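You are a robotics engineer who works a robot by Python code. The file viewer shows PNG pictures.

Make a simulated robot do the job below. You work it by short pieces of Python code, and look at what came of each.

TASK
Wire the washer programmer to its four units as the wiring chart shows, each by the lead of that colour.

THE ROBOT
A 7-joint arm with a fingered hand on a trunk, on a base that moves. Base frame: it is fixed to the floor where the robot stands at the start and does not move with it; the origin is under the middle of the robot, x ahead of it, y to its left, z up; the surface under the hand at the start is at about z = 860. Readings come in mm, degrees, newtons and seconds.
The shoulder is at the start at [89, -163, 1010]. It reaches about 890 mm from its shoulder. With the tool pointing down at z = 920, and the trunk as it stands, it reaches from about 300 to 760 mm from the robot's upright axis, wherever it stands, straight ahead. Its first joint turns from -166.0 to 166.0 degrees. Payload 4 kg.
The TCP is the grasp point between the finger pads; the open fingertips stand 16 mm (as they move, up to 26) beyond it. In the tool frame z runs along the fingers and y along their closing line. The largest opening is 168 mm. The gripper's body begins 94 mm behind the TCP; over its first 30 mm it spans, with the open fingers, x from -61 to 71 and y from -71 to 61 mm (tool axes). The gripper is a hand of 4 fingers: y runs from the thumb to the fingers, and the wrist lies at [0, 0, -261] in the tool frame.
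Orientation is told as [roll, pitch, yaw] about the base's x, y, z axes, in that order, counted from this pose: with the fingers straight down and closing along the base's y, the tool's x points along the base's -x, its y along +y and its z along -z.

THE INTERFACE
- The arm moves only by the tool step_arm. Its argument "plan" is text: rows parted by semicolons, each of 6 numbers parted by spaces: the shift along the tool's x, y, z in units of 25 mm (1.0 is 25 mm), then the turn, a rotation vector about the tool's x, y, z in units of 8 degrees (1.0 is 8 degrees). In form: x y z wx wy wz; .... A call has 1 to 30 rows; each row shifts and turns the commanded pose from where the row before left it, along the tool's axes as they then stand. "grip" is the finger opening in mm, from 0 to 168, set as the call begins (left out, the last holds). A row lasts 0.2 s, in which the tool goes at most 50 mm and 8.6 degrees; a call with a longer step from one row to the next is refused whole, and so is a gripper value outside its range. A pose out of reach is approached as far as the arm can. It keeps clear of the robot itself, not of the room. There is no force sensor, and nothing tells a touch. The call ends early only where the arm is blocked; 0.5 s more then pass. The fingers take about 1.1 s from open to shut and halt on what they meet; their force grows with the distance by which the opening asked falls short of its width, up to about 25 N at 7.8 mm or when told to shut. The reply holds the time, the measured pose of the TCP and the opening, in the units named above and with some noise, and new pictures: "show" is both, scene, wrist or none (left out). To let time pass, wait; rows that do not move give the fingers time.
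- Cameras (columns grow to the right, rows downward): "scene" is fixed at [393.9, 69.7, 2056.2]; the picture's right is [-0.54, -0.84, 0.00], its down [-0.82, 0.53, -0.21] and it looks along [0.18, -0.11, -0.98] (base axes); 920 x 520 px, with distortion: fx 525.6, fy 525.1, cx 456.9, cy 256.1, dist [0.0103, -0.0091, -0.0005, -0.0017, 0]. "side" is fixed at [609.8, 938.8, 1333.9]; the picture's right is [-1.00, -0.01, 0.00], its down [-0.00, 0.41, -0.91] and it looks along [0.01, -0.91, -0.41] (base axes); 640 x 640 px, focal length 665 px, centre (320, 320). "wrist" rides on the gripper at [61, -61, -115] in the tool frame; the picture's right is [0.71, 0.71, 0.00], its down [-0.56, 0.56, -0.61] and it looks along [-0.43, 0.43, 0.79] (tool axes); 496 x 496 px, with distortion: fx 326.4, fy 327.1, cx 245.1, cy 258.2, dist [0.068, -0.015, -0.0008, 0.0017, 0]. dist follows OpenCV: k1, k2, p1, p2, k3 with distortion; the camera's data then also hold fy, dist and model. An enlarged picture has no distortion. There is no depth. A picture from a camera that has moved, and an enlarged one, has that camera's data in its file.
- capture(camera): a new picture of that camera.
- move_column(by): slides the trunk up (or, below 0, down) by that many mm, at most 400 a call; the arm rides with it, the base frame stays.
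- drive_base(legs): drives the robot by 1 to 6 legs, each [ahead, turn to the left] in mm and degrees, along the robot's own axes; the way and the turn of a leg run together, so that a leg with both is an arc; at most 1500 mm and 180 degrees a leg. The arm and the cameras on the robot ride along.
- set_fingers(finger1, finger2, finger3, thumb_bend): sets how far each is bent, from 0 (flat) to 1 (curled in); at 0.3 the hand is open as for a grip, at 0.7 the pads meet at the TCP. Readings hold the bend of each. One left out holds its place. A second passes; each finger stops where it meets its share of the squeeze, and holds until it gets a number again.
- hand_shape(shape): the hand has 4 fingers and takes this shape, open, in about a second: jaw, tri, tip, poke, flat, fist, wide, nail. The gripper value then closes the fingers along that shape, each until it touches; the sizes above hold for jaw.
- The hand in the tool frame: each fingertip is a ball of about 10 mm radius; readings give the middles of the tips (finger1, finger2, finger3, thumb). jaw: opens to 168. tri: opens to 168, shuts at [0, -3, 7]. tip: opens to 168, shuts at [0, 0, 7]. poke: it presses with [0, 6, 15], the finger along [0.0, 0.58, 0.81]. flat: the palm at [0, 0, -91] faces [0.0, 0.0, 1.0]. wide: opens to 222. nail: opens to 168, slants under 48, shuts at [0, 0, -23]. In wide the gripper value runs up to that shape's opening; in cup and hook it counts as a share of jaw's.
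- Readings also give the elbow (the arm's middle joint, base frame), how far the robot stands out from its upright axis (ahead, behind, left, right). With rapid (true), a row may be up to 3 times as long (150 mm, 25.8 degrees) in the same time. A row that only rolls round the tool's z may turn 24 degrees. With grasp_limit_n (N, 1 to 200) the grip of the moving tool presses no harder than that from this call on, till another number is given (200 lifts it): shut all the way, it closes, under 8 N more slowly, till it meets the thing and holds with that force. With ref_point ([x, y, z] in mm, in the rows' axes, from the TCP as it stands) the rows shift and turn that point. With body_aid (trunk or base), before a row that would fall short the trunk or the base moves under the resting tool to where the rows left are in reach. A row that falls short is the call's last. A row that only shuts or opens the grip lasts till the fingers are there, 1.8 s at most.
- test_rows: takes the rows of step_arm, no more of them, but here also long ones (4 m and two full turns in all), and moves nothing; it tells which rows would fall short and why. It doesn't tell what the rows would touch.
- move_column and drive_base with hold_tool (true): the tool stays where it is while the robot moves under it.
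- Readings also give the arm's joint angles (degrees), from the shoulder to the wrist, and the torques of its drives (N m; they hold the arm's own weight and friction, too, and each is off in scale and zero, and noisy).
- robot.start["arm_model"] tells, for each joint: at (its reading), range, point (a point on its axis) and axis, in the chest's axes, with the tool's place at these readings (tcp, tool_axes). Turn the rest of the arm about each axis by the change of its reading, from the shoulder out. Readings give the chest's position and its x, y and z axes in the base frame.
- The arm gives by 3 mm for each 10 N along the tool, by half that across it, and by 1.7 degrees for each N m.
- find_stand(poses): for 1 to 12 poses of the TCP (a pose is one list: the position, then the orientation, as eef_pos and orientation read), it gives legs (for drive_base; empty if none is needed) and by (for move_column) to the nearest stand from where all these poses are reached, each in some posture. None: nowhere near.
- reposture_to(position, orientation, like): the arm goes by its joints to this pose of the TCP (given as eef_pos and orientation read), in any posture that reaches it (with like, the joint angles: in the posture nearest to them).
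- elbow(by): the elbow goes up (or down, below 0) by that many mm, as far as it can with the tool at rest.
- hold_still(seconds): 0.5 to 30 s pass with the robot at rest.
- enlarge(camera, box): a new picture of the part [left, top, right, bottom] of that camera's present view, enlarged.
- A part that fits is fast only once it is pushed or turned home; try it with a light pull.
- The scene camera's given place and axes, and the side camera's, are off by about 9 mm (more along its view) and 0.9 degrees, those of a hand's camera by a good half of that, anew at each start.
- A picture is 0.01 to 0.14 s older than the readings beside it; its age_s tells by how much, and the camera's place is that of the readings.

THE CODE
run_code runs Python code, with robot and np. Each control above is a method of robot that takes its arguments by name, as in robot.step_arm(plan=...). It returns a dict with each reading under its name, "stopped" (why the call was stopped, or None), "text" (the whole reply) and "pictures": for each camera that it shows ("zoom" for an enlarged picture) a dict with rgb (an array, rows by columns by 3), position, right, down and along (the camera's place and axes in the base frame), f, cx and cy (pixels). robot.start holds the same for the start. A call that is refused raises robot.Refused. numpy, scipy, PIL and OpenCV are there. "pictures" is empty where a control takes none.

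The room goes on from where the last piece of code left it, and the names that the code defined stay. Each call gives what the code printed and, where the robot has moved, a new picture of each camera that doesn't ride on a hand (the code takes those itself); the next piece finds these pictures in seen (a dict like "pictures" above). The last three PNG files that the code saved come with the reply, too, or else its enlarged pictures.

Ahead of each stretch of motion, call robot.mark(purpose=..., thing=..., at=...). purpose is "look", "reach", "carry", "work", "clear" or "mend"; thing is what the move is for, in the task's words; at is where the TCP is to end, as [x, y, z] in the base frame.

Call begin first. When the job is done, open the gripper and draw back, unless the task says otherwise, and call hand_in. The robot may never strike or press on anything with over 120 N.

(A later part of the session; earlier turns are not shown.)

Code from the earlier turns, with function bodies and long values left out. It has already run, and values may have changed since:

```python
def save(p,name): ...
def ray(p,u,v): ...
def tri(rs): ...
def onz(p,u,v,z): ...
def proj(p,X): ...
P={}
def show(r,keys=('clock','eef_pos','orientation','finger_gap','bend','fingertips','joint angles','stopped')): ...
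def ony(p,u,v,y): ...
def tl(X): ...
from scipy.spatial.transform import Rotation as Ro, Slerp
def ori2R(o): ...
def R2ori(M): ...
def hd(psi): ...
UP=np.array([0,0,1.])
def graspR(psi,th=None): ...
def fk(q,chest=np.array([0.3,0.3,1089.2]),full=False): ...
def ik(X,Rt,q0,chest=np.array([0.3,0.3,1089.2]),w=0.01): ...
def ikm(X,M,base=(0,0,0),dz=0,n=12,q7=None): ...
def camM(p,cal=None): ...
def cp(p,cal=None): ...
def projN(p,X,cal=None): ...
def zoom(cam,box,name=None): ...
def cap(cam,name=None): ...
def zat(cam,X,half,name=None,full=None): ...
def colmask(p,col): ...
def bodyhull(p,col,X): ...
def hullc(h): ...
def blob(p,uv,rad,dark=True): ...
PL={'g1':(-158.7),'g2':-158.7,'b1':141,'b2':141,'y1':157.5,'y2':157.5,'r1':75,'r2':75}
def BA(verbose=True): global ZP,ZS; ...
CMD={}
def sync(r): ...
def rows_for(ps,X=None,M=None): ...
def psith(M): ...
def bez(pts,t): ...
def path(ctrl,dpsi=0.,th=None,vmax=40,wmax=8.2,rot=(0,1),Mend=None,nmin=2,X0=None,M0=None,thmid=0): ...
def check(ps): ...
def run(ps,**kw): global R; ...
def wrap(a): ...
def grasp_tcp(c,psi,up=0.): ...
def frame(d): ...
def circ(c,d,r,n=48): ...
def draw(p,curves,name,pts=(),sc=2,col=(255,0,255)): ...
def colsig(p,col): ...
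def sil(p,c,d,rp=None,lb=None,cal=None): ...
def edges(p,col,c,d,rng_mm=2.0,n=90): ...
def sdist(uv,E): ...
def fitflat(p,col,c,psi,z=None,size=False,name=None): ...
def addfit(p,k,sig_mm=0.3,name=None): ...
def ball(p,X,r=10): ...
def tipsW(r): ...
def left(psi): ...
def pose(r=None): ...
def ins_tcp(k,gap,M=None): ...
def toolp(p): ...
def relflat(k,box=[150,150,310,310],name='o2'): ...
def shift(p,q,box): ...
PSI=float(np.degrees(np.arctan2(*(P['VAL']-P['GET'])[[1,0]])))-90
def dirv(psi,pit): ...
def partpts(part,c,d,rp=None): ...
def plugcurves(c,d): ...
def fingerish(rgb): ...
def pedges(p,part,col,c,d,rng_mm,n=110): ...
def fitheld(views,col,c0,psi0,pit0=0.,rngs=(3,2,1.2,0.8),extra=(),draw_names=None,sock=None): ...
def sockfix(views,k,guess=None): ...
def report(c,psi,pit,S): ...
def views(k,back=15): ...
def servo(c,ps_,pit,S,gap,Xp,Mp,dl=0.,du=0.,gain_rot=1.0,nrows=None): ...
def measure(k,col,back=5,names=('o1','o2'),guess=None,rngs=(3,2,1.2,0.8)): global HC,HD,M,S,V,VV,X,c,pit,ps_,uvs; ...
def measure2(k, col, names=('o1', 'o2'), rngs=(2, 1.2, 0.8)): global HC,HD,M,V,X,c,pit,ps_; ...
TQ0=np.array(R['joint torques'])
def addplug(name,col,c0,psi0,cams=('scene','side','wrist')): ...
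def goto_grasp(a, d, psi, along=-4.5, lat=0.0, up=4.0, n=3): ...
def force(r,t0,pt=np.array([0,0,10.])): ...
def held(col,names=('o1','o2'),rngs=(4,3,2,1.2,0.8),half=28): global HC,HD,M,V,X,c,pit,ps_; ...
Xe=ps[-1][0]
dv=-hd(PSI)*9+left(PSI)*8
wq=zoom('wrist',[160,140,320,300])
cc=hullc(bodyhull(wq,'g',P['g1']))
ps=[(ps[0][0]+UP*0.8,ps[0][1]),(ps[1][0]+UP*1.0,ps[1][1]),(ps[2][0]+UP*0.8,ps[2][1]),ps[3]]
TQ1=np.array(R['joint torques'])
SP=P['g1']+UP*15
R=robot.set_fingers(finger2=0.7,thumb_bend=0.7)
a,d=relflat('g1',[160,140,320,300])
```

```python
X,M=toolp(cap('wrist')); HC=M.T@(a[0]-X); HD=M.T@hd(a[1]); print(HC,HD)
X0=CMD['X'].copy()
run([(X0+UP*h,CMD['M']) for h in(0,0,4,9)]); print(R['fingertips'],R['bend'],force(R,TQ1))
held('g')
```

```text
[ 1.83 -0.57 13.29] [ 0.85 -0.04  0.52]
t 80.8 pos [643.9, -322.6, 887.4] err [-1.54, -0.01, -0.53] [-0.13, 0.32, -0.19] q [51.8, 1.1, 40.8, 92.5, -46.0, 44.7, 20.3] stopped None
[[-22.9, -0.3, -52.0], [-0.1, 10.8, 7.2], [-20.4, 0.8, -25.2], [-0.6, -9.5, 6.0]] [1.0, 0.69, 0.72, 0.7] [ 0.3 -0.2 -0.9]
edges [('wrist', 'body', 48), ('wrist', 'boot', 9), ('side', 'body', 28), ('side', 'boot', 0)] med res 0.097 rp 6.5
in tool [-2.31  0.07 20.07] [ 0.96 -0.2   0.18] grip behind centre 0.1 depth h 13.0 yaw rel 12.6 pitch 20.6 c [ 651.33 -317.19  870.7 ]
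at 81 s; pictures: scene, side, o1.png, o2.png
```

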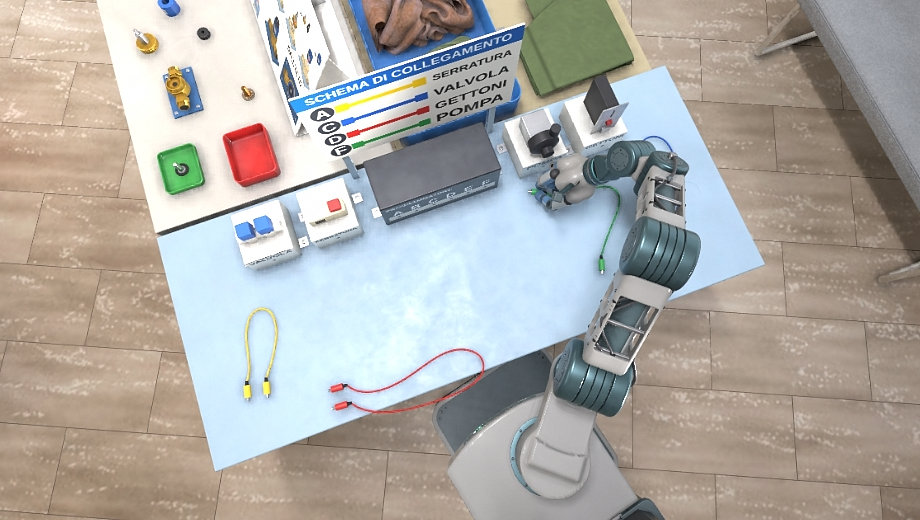

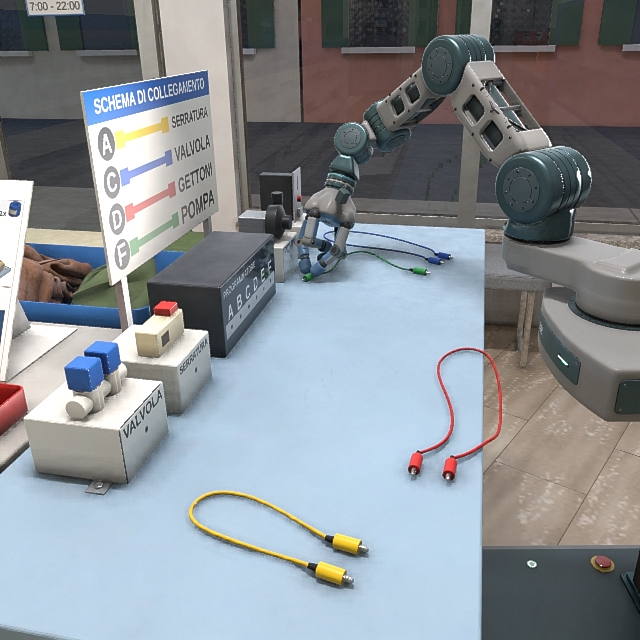

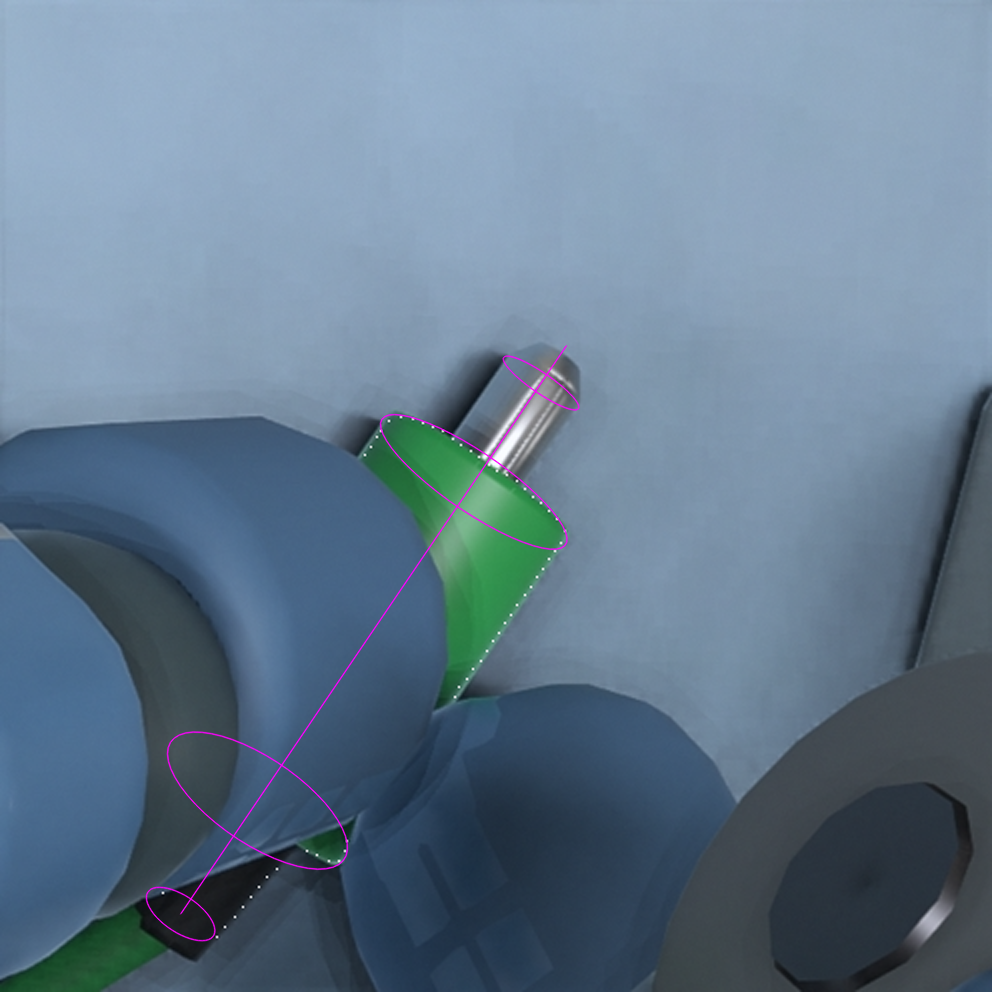

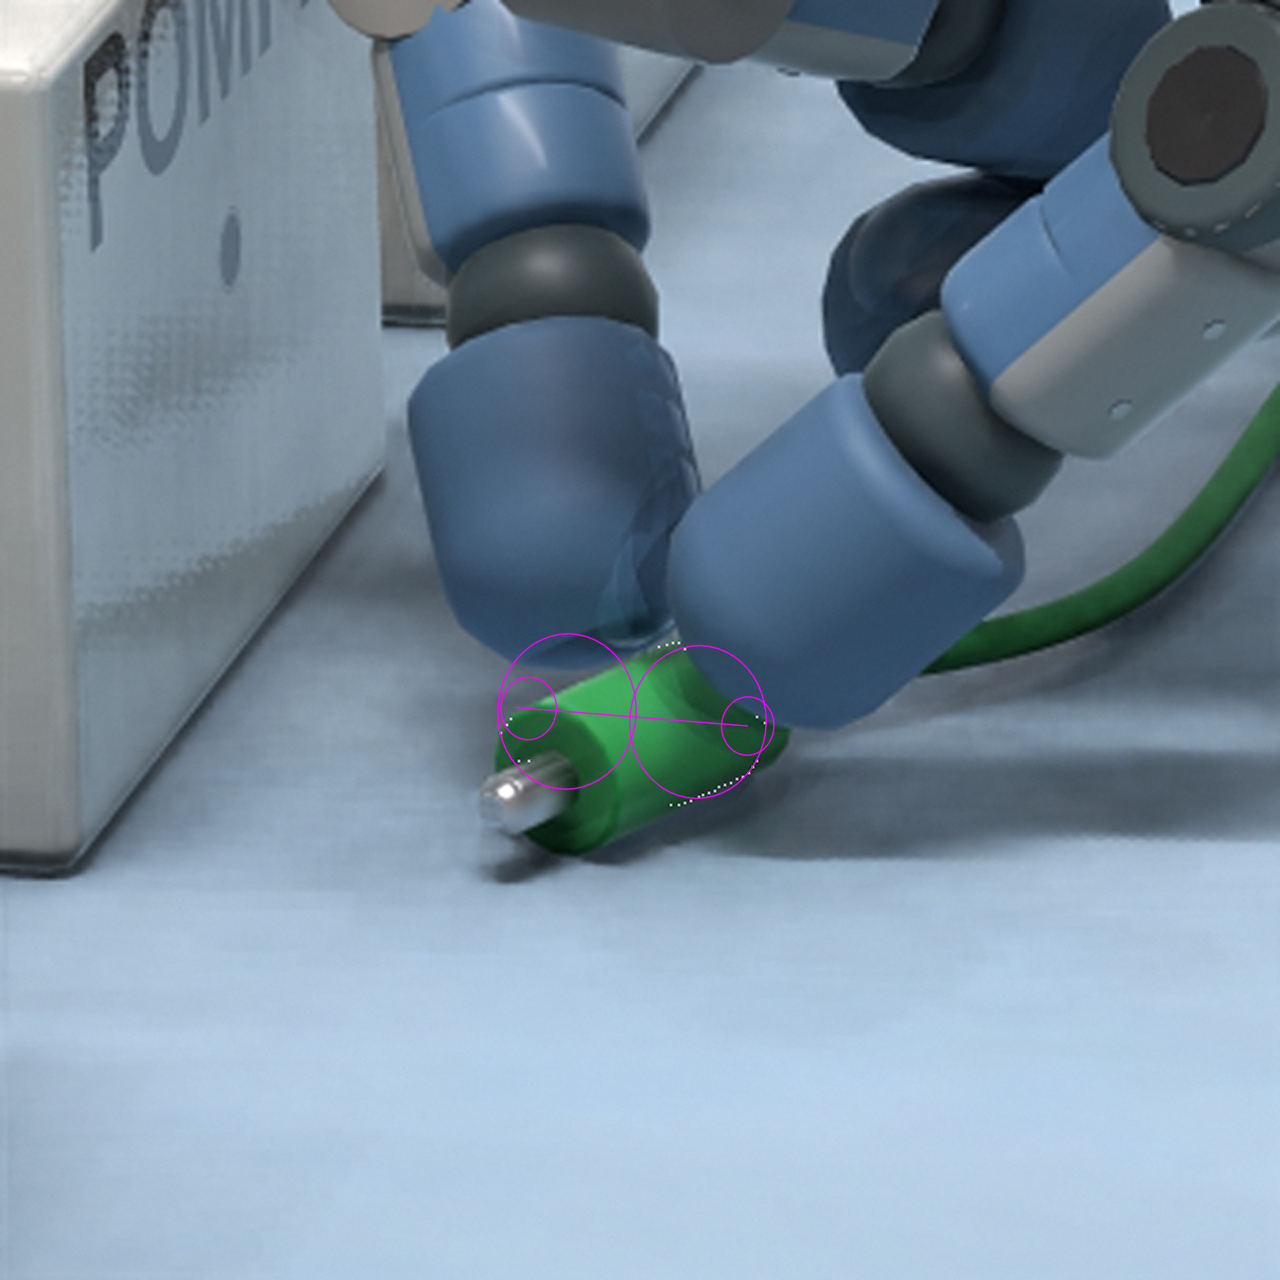

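```python
R=robot.set_fingers(finger2=0.665,thumb_bend=0.665); print(R['fingertips'])
P['g1']=np.array([649.5,-317.3,ZP]); PL['g1']=53
a,d=relflat('g1',[160,140,320,300],name=None); P['g1']=a[0].copy(); PL['g1']=a[1]
ps=goto_grasp(a,d,51.5,along=-4.6,lat=0.,up=3.6,n=2); run(ps,grasp_limit_n=200); print(R['fingertips'],R['bend'],force(R,TQ1))
a,d=relflat('g1',[160,140,320,300],name=None)
R=robot.set_fingers(finger2=0.687); print(R['clock'],R['fingertips'],R['bend'],force(R,TQ1))
sz=zat('side',SP,28,'sz')
R=robot.set_fingers(thumb_bend=0.689); print(R['clock'],R['fingertips'],R['bend'],force(R,TQ1))
a,d=relflat('g1',[160,140,320,300]); sz=zat('side',SP,28,'sz2')
```

```text
[[-22.9, -0.3, -52.0], [-0.5, 15.5, 7.4], [-20.4, 0.8, -25.2], [-0.1, -18.3, 6.4]]
g1 [ 651.87 -317.22  869.27] 52.7 (67, 0.0773265963586781) pinch rel: along -5.3 left 0.8 up 13.8 psi tool 50.6 tcp [ 645.67 -323.82  888.98]
t 82.9 pos [644.9, -322.3, 878.6] err [-1.64, 0.21, 0.83] [-0.16, 0.12, -0.1] q [51.7, 1.0, 42.4, 92.0, -45.4, 44.2, 19.0] stopped None
[[-22.9, -0.3, -52.0], [-0.1, 16.8, 7.1], [-20.4, 0.8, -25.2], [-0.1, -18.3, 6.4]] [1.0, 0.66, 0.72, 0.65] [-1.2  0.1  1.7]
g1 [ 650.77 -317.09  869.27] 53.8 (90, 0.14275336688877438) pinch rel: along -4.3 left -0.3 up 3.3 psi tool 51.4 tcp [ 646.13 -323.64  878.57]
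84.1 [[-22.9, -0.3, -52.0], [0.5, 16.2, 7.1], [-20.4, 0.8, -25.2], [0.3, -17.5, 7.4]] [1.0, 0.67, 0.72, 0.67] [-1.2  0.3  2.2]
85.9 [[-22.9, -0.3, -52.0], [0.4, 13.8, 6.6], [-20.4, 0.8, -25.2], [0.3, -15.2, 5.3]] [1.0, 0.69, 0.72, 0.66] [ 0.1 -0.2  0.7]
g1 [ 652.48 -318.14  869.27] 58.9 (35, 0.37930608328522347) pinch rel: along -4.1 left 1.6 up 3.8 psi tool 51.1 tcp [ 646.7  -323.67  879.08]
at 86 s; pictures: scene, side, sz.png, o2.png, sz2.png
```

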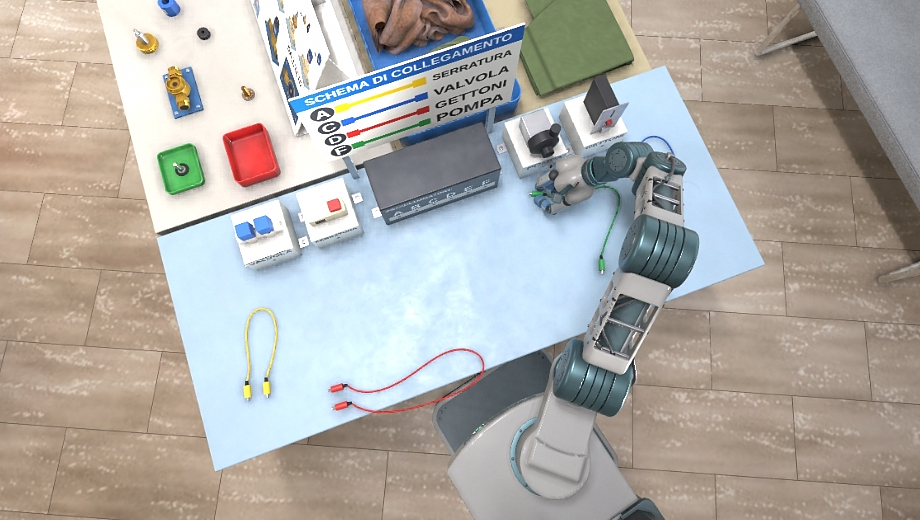

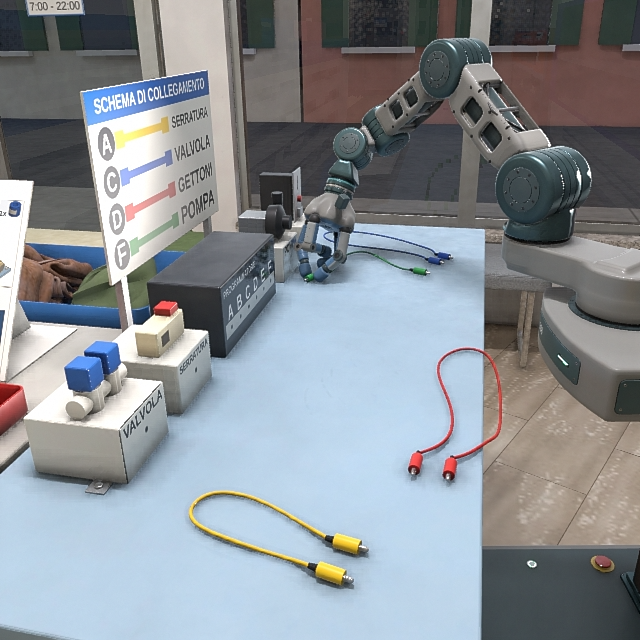

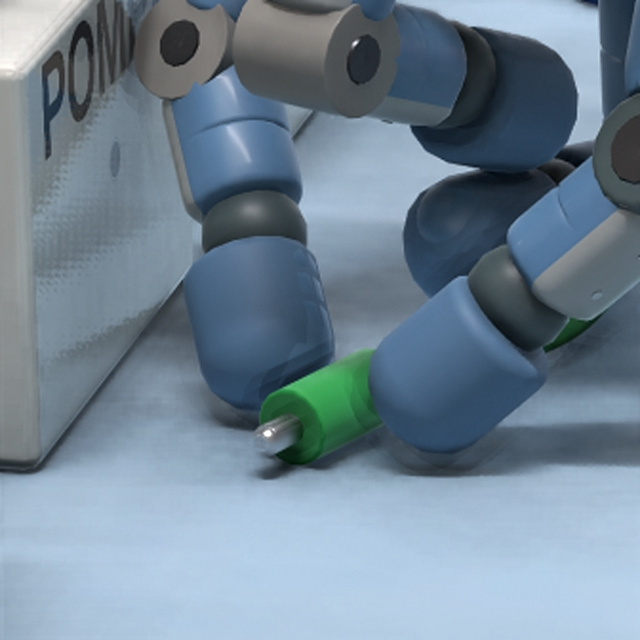

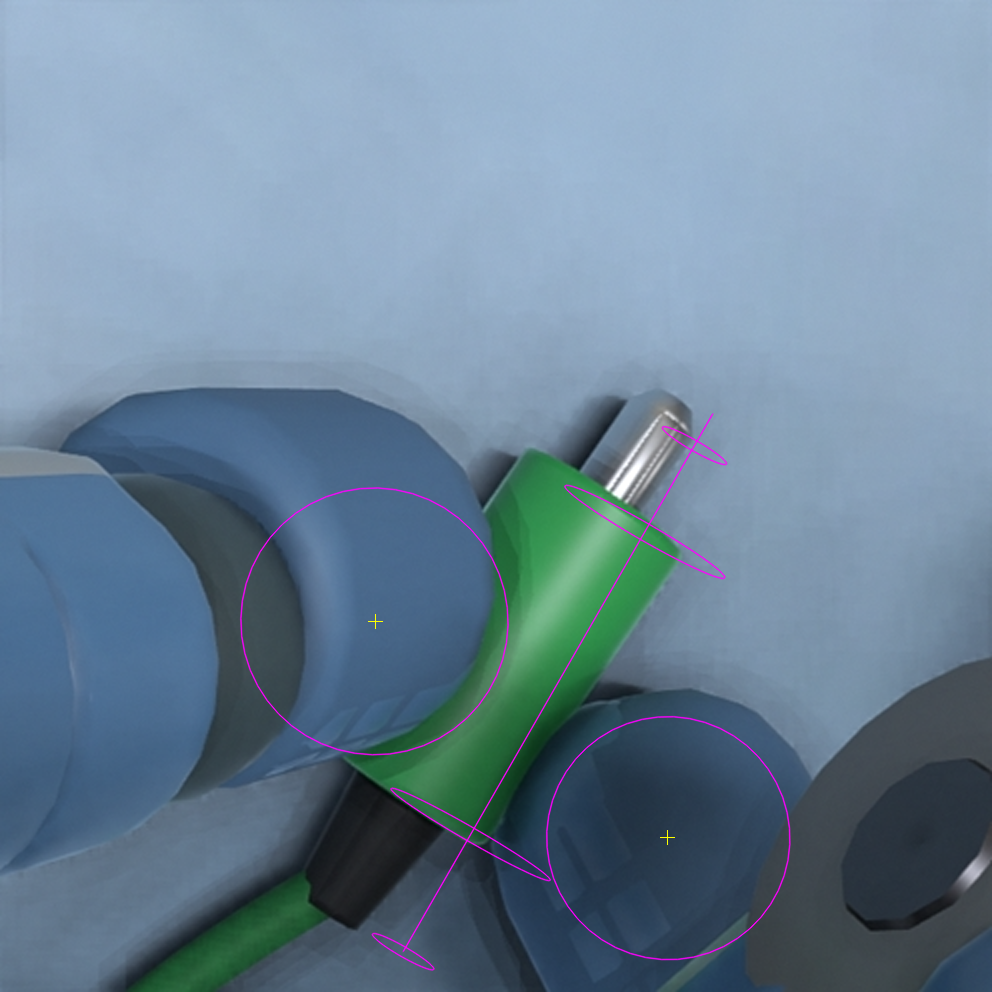

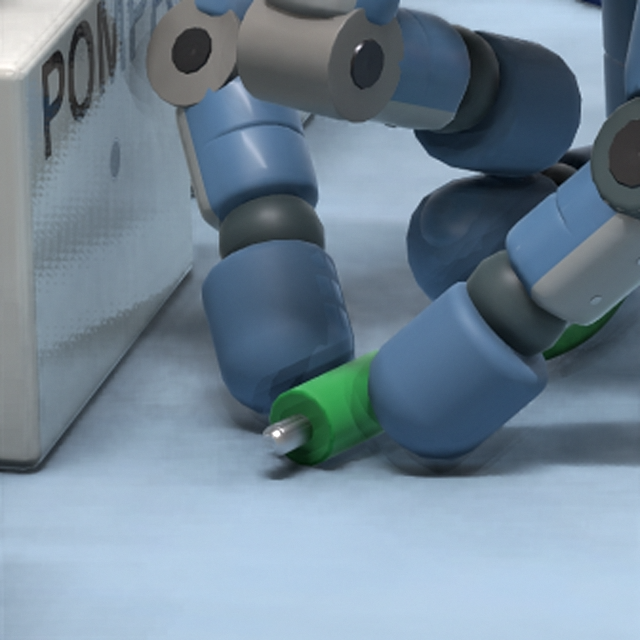

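```python
w_a=zoom('wrist',[160,140,320,300])
R=robot.set_fingers(thumb_bend=0.689); print(R['clock'],R['fingertips'],R['bend'],force(R,TQ1))
w_b=zoom('wrist',[160,140,320,300],'o2'); sz=zat('side',SP,28,'sz2')
def sh3(A,B): print('pin',shift(A,B,(255,185,355,290)),'thumb',shift(A,B,(40,185,230,260)),'f2',shift(A,B,(270,335,380,480)))
sh3(w_a,w_b)
```

```text
87.4 [[-22.9, -0.3, -52.0], [-0.3, 14.0, 7.2], [-20.4, 0.8, -25.2], [-0.1, -15.1, 7.7]] [1.0, 0.68, 0.72, 0.68] [-1.   0.5  2.1]
pin [25 23] thumb [25 25] f2 [25 16]
at 89 s; pictures: scene, side, o2.png, sz2.png
```

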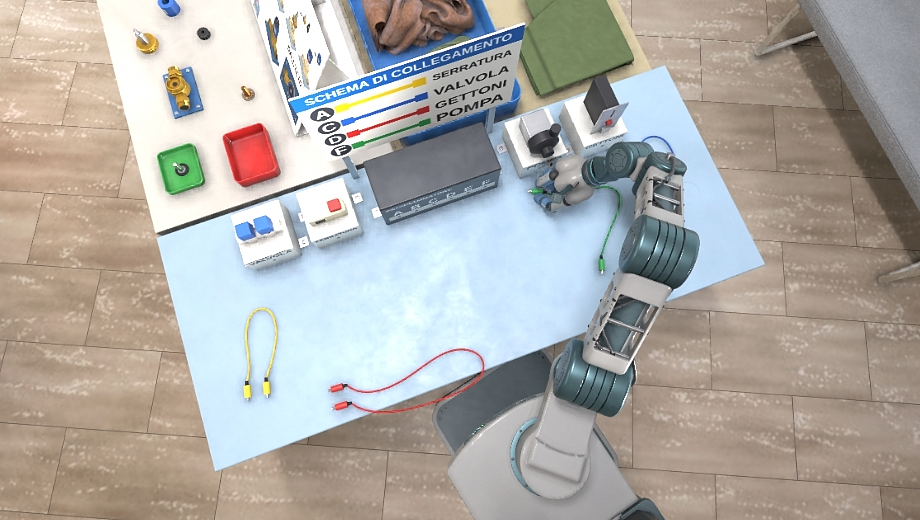

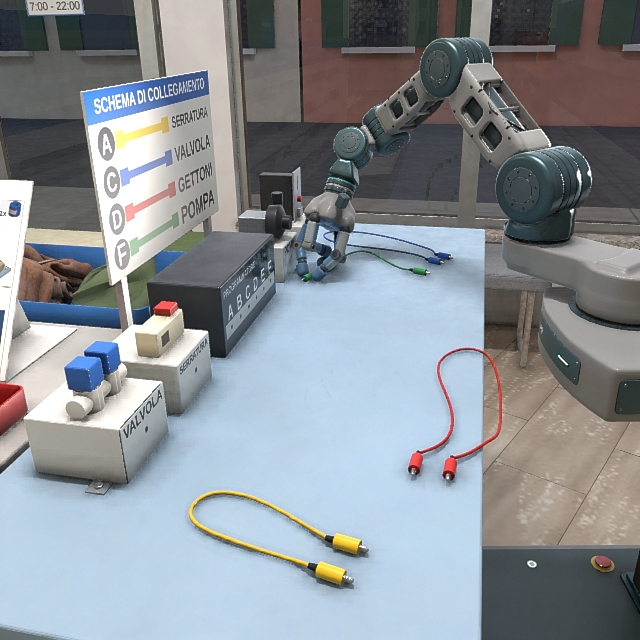

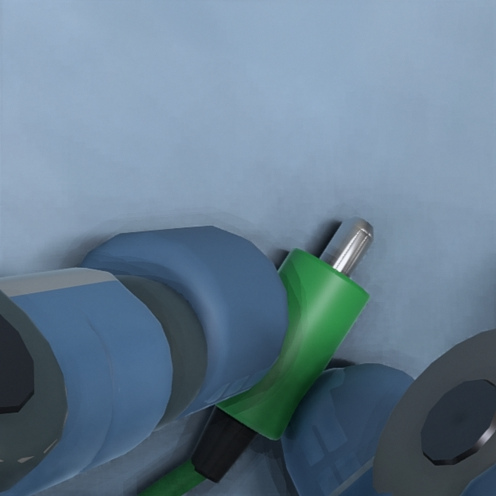

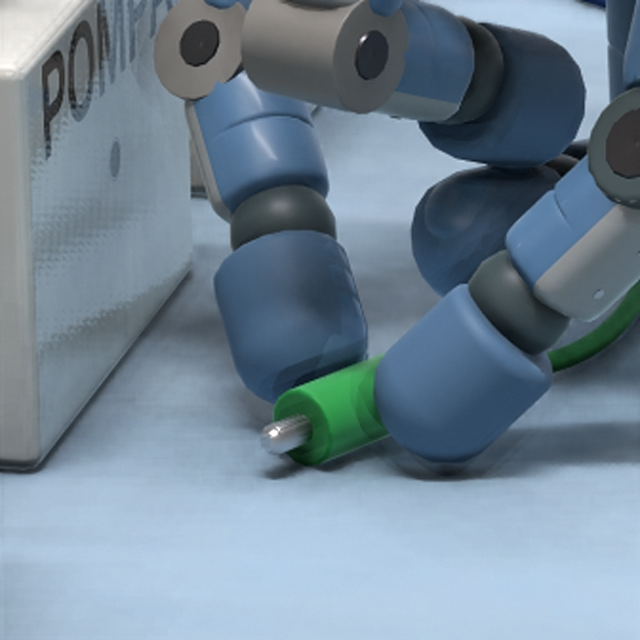

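```python
print({k:v for k,v in R.items() if k not in ('pictures','text')})
print(CMD)
w=cap('wrist','w.png')
s=cap('side','s.png')
sc=cap('scene','sc.png')
```

```text
{'stopped': None, 'clock': 87.4, 'eef_pos': [644.5, -321.6, 877.3], 'orientation': [-0.1, 31.8, -128.8], 'finger_gap': 50.3, 'shape': 'fingers', 'bend': [1.0, 0.68, 0.72, 0.68], 'fingertips': [[-22.9, -0.3, -52.0], [-0.3, 14.0, 7.2], [-20.4, 0.8, -25.2], [-0.1, -15.1, 7.7]], 'joint angles': [51.7, 1.0, 42.3, 92.1, -45.4, 44.2, 19.0], 'joint torques': [-0.15, 0.39, -13.11, -4.22, -0.96, -0.45, 0.1], 'elbow': [386.4, -288.1, 1258.0], 'trunk travel left (down, up)': [-574.0, 16.0], 'robot x, y, heading': [99.8, 1.2, 0.0], 'stands out': [588.0, 255.0, 267.0, 489.0], 'chest position': [100.4, 0.1, 1089.5], 'chest axes': [[1.0, 0.0013, 0.0002], [-0.0013, 1.0, 0.0], [-0.0002, 0.0, 1.0]]}
{'X': array([ 646.54, -322.51,  877.77]), 'M': array([[ 0.53,  0.78,  0.33],
       [ 0.66, -0.62,  0.41],
       [ 0.53, -0.  , -0.85]])}
at 90 s; pictures: w.png.png, s.png.png, sc.png.png
```

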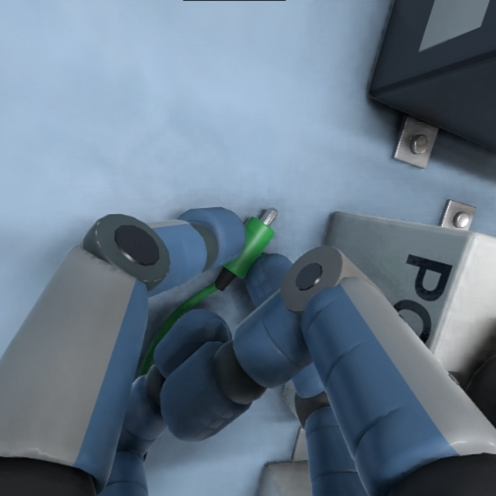

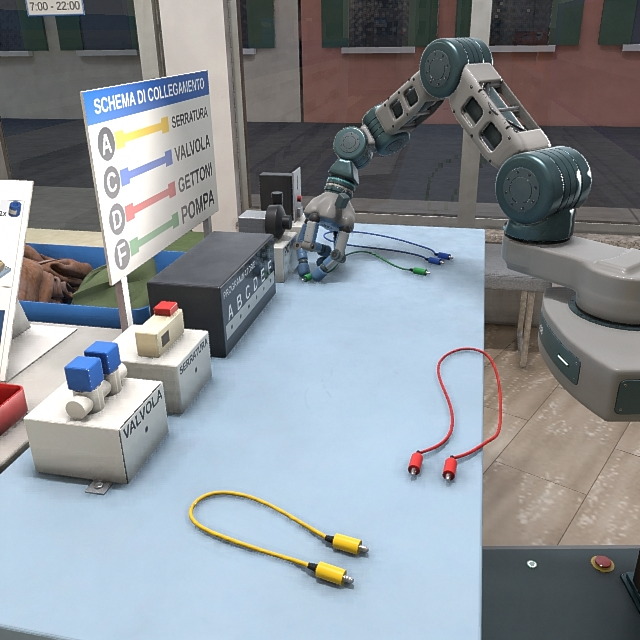

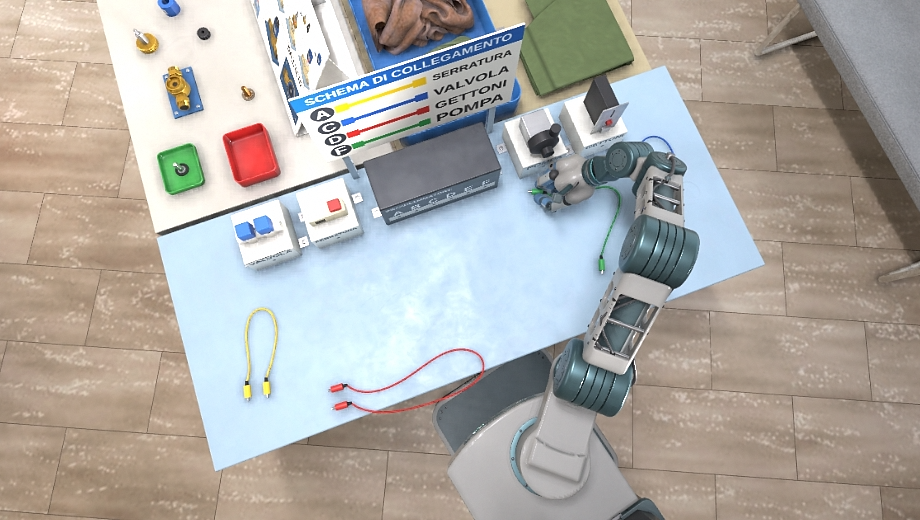

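```python
ks=[k for k in globals() if not k.startswith('_') and not callable(globals()[k])]
print(ks)
for k in ks:
    v=globals()[k]
    if isinstance(v,dict) and 'fingertips' in v: print(k,v.get('clock'),v.get('shape'),v.get('bend'),v['fingertips'],v.get('eef_pos'))
z1=zoom('wrist',[170,160,330,320],'o1')
z2=zat('side',np.array([646,-322,875.]),40,'o2')
```

```text
['robot', 'np', 'seen', 'json', 'k', 'v', 'Image', 'r', 'Z', 'W0', 'cv2', 'obs', 'P', 'o', 'X', 'e', 'R', 'r2', 'h', 'T', 't', 'R0', 'TH', 'UP', 'AM', 'lo', 'hi', 'PSI', 'poses', 'b', 'psi', 'q0', 'M', 'fs', 'qq', 'q', 'S0', 'uv', 'rng', 'ndi', 'CAL', 'n', 'p', 'FULL', 'OBS', 'u', 'PL', 'x', 'y', 'hs', 'T0', 'M0', 'ft', 'KN', 'SOCK', 'ZP', 'ZS', 'CMD', 'ZT', 'BACK', 'LIFT', 'Xh', 'ps', 'W1', 'W2', 'wb', 'RP', 'LB', 'LPIN', 'RPIN', 'LBOOT', 'wg', 'THR', 'ns', 'Xg', 'wq', 'tw', 'off', 'err', 'W3', 'sz', 'a', 'mid', 'd', 'X1', 'HC', 'HD', 'Xe', 'p0', 'dpsi', 'Mn', 'u_', 'vt_', 'MHC', 'ang', 's_', 'c_', 'THC', 'wq0', 'cs', 'i', 'T0p', 'M0p', 'g1now', 'Xlow', 'o0', 'o1', 'o2', 'o3', 'sz2', 'o4', 'sz3', 'A', 'B', 'C', 'D', 'W4', 'RB1', 'RB2', 'V', 'S', 'VV', 'uvs', 'c', 'ps_', 'pit', 'tip', 't0', 'SREF', 'WREF', 'g', 'tipw', 'bk', 'psi0', 'TQ0', 'W5', 'e1', 'e2', 'SP', 'X0', 'RP0', 'nm', 'Xp', 'Mp', 'dd', 'cc', 'a1', 'a2', 'dv', 'TQ1', 'w_a', 'w_b', 'inspect', 'w', 's', 'sc', 'time', 'datetime']
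R 87.4 fingers [1.0, 0.68, 0.72, 0.68] [[-22.9, -0.3, -52.0], [-0.3, 14.0, 7.2], [-20.4, 0.8, -25.2], [-0.1, -15.1, 7.7]] [644.5, -321.6, 877.3]
at 90 s; pictures: o1.png, o2.png
```

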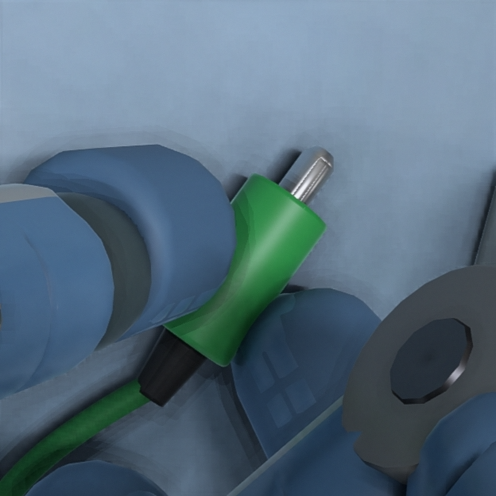

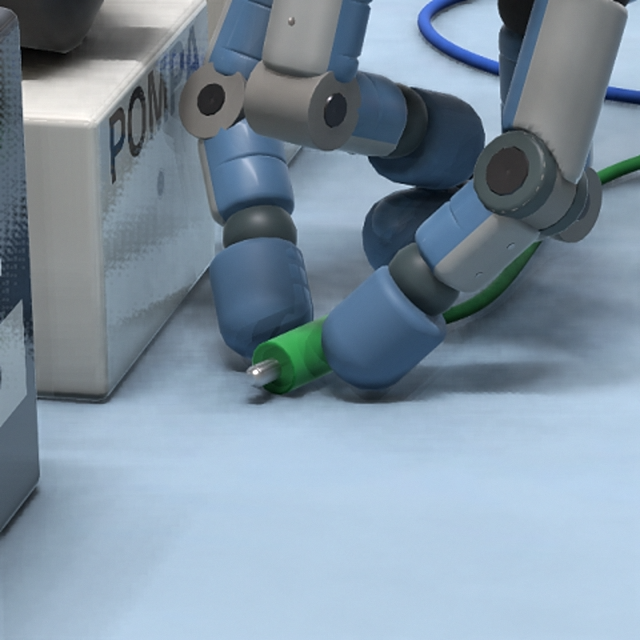

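```python
P['g1']=np.array([650,-316,ZP]); PL['g1']=52
a,d=relflat('g1',[170,160,330,320],'o1')
wq=cap('wrist'); X,M=toolp(wq)
tw=[X+M@np.array(t) for t in R['fingertips']]
sz=zat('side',np.array([646,-322,875.]),28)
draw(sz,[ball(sz,X_,10) for X_ in tw]+plugcurves(a[0],hd(a[1])),'o2',pts=tw,sc=1)
print(tw)
print(robot.start['text'][:3000] if 'text' in robot.start else robot.start.keys())
```

```text
g1 [ 649.29 -316.33  869.27] 51.7 (63, 0.08745674674789494) pinch rel: along -4.4 left -1.3 up 3.7 psi tool 51.2 tcp [ 645.24 -323.43  878.95]
[array([ 615.6 , -359.67,  911.15]), array([ 658.39, -329.46,  872.73]), array([ 626.68, -347.77,  889.67]), array([ 635.97, -310.9 ,  872.29])]
clock: 0.0
eef_pos: [302.5, -385.0, 1128.2]
orientation: [0.1, -0.1, 0.0]
finger_gap: 168.0
shape: jaw
bend: [0.3, 0.3, 0.3, 0.3]
fingertips: [[93.9, 0.6, 7.1], [0.4, 93.6, 7.1], [-93.3, 0.2, 7.1], [0.5, -92.4, 7.4]]
joint angles: [79.8, -27.4, -1.9, 91.9, -26.6, 90.0, -115.8]
joint torques: [-0.06, 0.09, -7.6, -5.26, 0.05, 0.09, 0.07]
elbow: [103.7, -183.4, 1353.6]
trunk travel left (down, up): [-574.0, 16.0]
robot x, y, heading: [-1.7, 1.1, 0.0]
stands out: [407.0, 255.0, 267.0, 490.0]
chest position: [0.3, 0.3, 1089.2]
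chest axes: [[1.0, 0.0, 0.0], [0.0, 1.0, 0.0001], [0.0, -0.0001, 1.0]]
at 90 s; pictures: o1.png, o2.png
```

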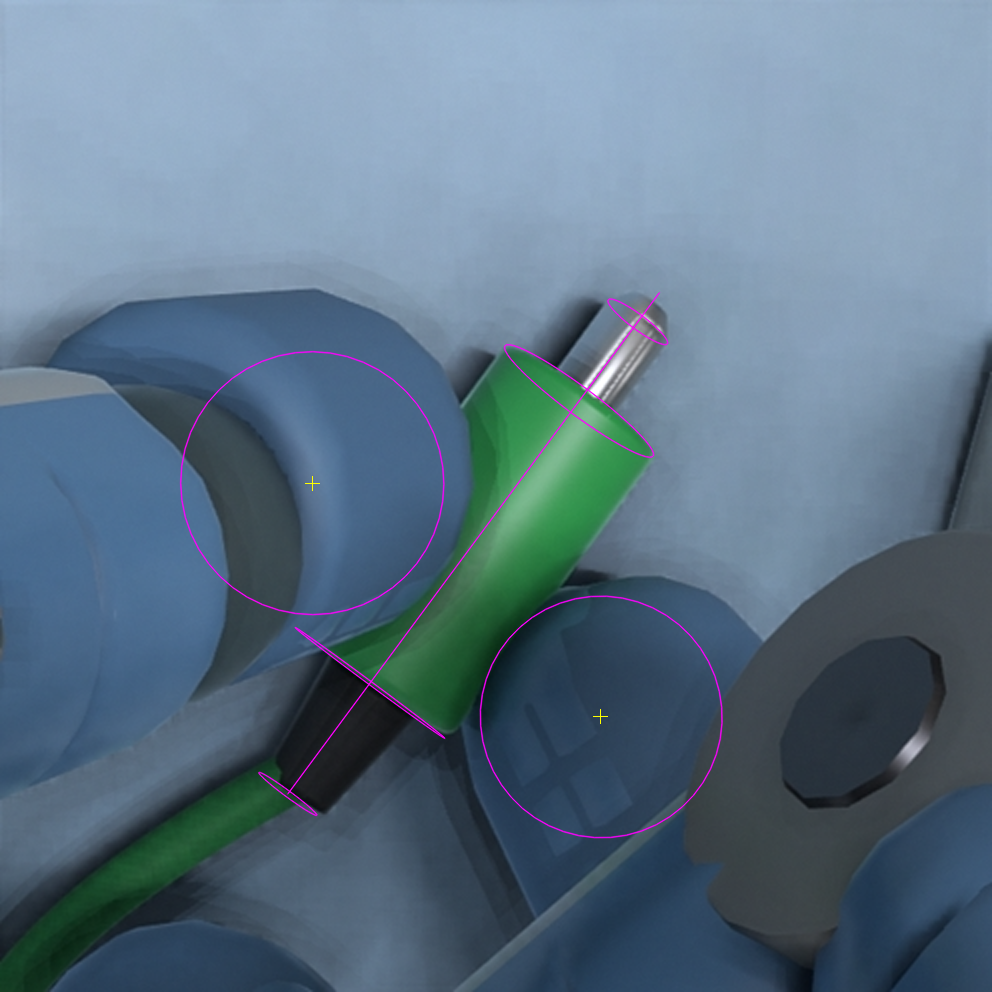

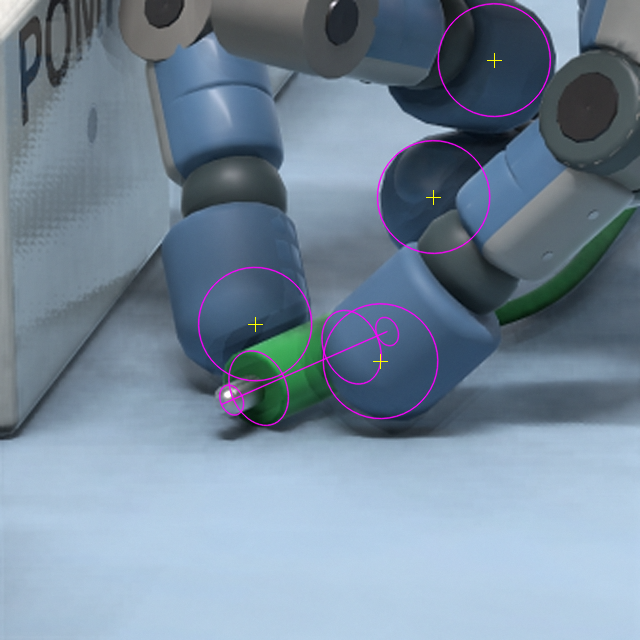

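```python
robot.mark(purpose='carry',thing='green lead plug',at=(CMD['X']+[0,0,8]).tolist())
run([(CMD['X']+[0,0,8.],CMD['M'])])
print(R['fingertips'],R['bend'])
wq=zoom('wrist',[170,160,330,320],'o1')
sz=zat('side',np.array([646,-322,875.]),28,'o2')
```

```text
t 90.3 pos [644.5, -321.0, 885.7] err [-2.04, 1.51, -0.07] [-0.13, 0.32, -0.09] q [51.6, 1.2, 41.3, 92.1, -46.1, 44.9, 20.0] stopped None
[[-22.9, -0.3, -52.0], [-0.3, 14.3, 5.5], [-20.4, 0.8, -25.2], [-0.1, -13.8, 7.5]] [1.0, 0.68, 0.72, 0.69]
at 90 s; pictures: scene, side, o1.png, o2.png
```

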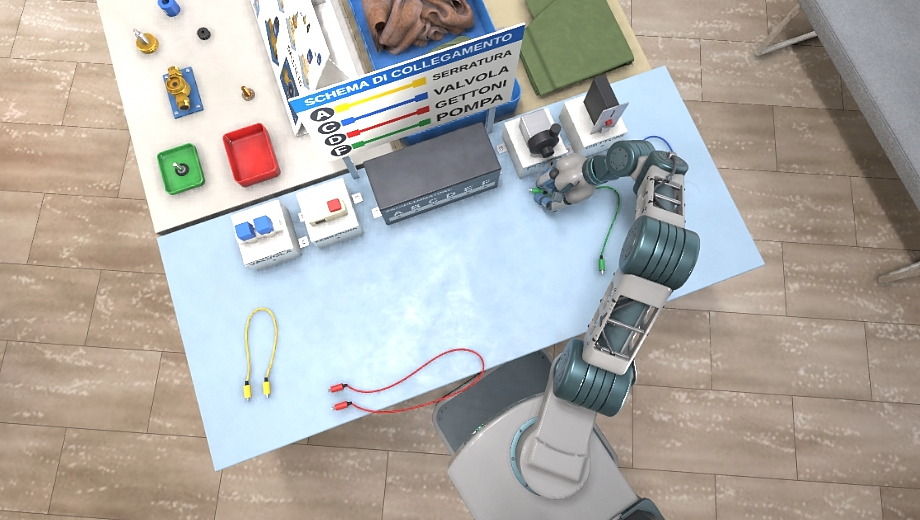

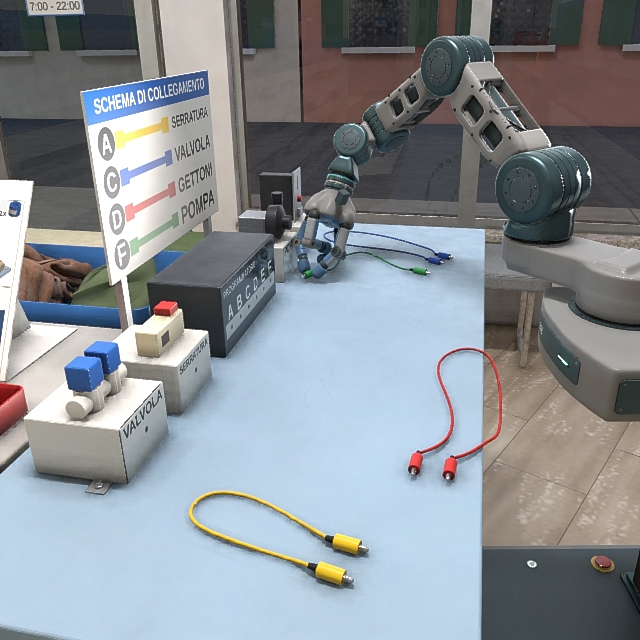

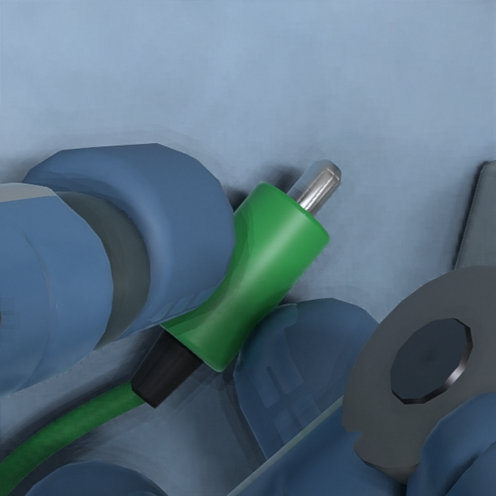

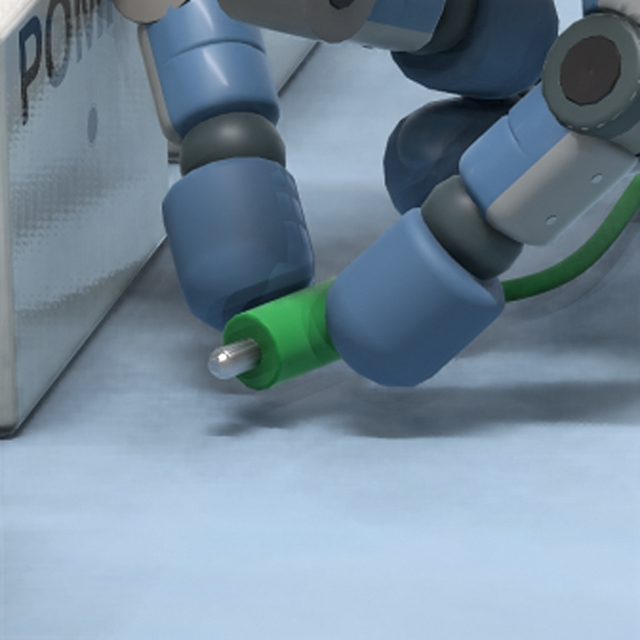

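```python
X,M=toolp(wq)
HC=M.T@(np.array([649.3,-316.3,869.3+7])-X); HD=M.T@hd(51.7)
held('g')
```

```text
edges [('wrist', 'body', 80), ('wrist', 'boot', 32), ('side', 'body', 57), ('side', 'boot', 0)] med res 0.106 rp 6.83
in tool [ 0.51  0.42 13.83] [0.84 0.07 0.54] grip behind centre 4.1 depth h 5.5 yaw rel -3.9 pitch -0.9 c [ 651.46 -317.39  875.02]
at 90 s; pictures: o1.png, o2.png
```

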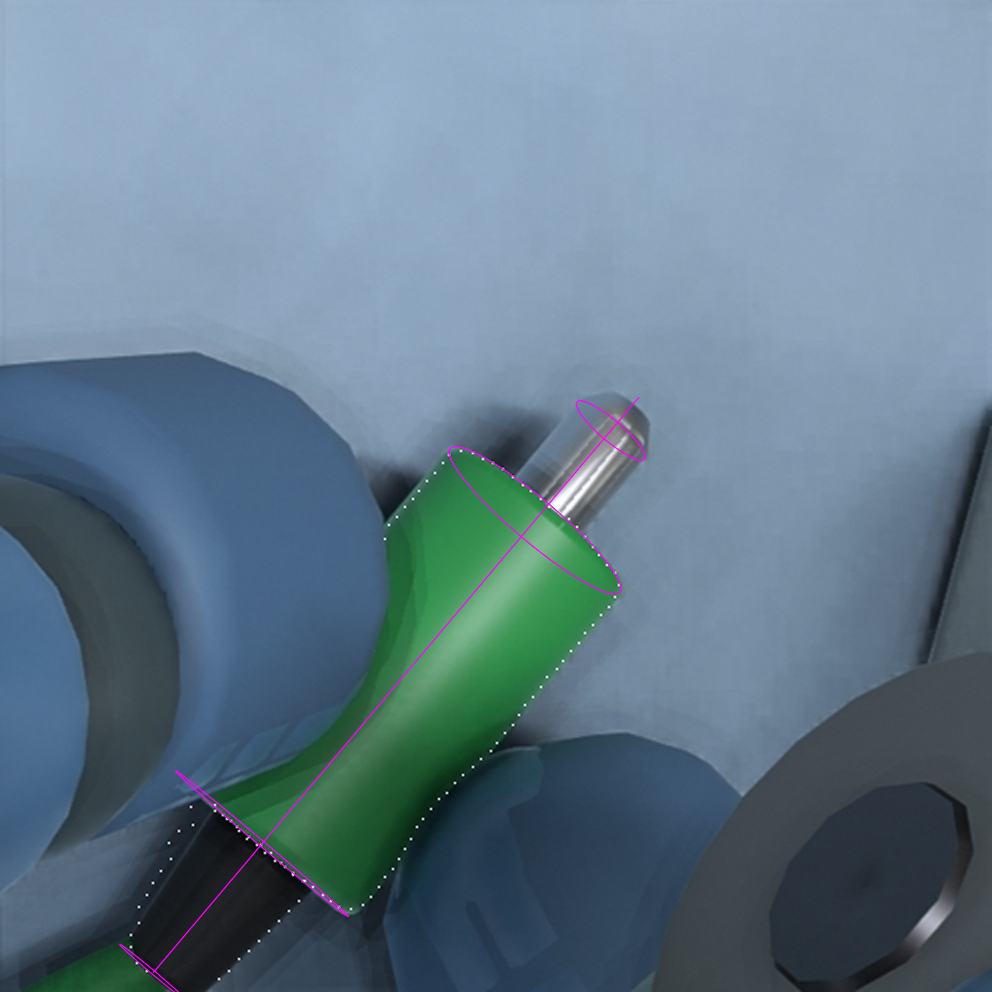

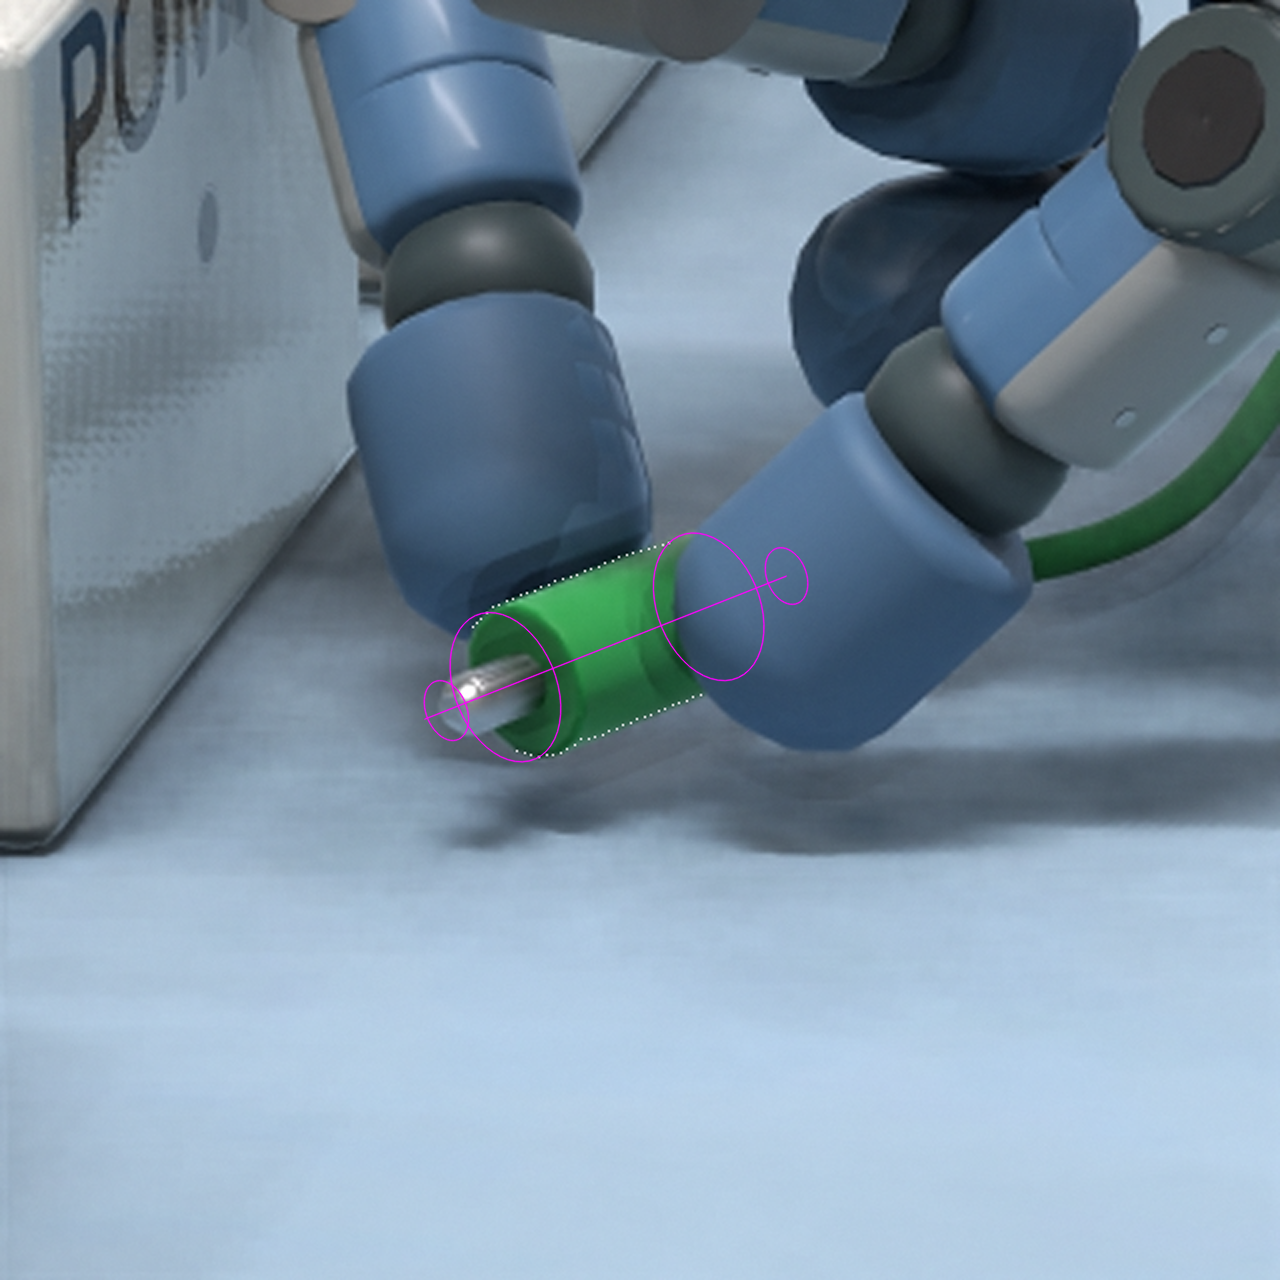

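```python
def Mins():
    M=graspR(PSI); d=M@HD; ps_=np.degrees(np.arctan2(d[1],d[0])); pit=np.degrees(np.arcsin(d[2]))
    return (Ro.from_rotvec(left(PSI)*np.radians(pit))*Ro.from_rotvec(UP*np.radians(-wrap(ps_-PSI)))).as_matrix()@M
Mi=Mins(); n=hd(PSI)
offs=CMD['X']-X   # commanded minus picture pose
print('offs',offs)
Xe=ins_tcp('POM',13,Mi); X0=CMD['X']
dps=wrap(psith(Mi)[0]-psith(CMD['M'])[0]); print(Xe,dps,psith(Mi))
ps=path([X0+[-8,0,14],Xe-22*n,Xe-12*n,Xe],dpsi=dps,th=psith(Mi)[1],Mend=Mi,rot=(0.0,.72),vmax=8,wmax=7)
print(len(ps)); check(ps)
for p_ in ps: print(p_[0].round(1),np.round(psith(p_[1]),1))
```

```text
offs [ 0.23  0.62 -0.75]
[ 644.69 -344.46  913.44] -59.99827389032369 (np.float64(-8.498183738655296), np.float64(32.56561715129542))
11
[ 645.1 -322.7  888.1] [48. 32.]
[ 642.1 -323.9  892.7] [41.  32.1]
[ 639. -326.  897.] [34.  32.2]
[ 636.2 -328.5  900.9] [27.  32.2]
[ 634.  -331.3  904.3] [20.  32.3]
[ 632.6 -334.   907.2] [13.  32.4]
[ 632.1 -336.5  909.5] [ 6.  32.4]
[ 632.6 -338.7  911.2] [-1.  32.5]
[ 634.  -340.6  912.3] [-7.9 32.6]
[ 640.8 -343.6  913.4] [-8.5 32.6]
[ 644.7 -344.5  913.4] [-8.5 32.6]
at 90 s; pictures: scene, side
```

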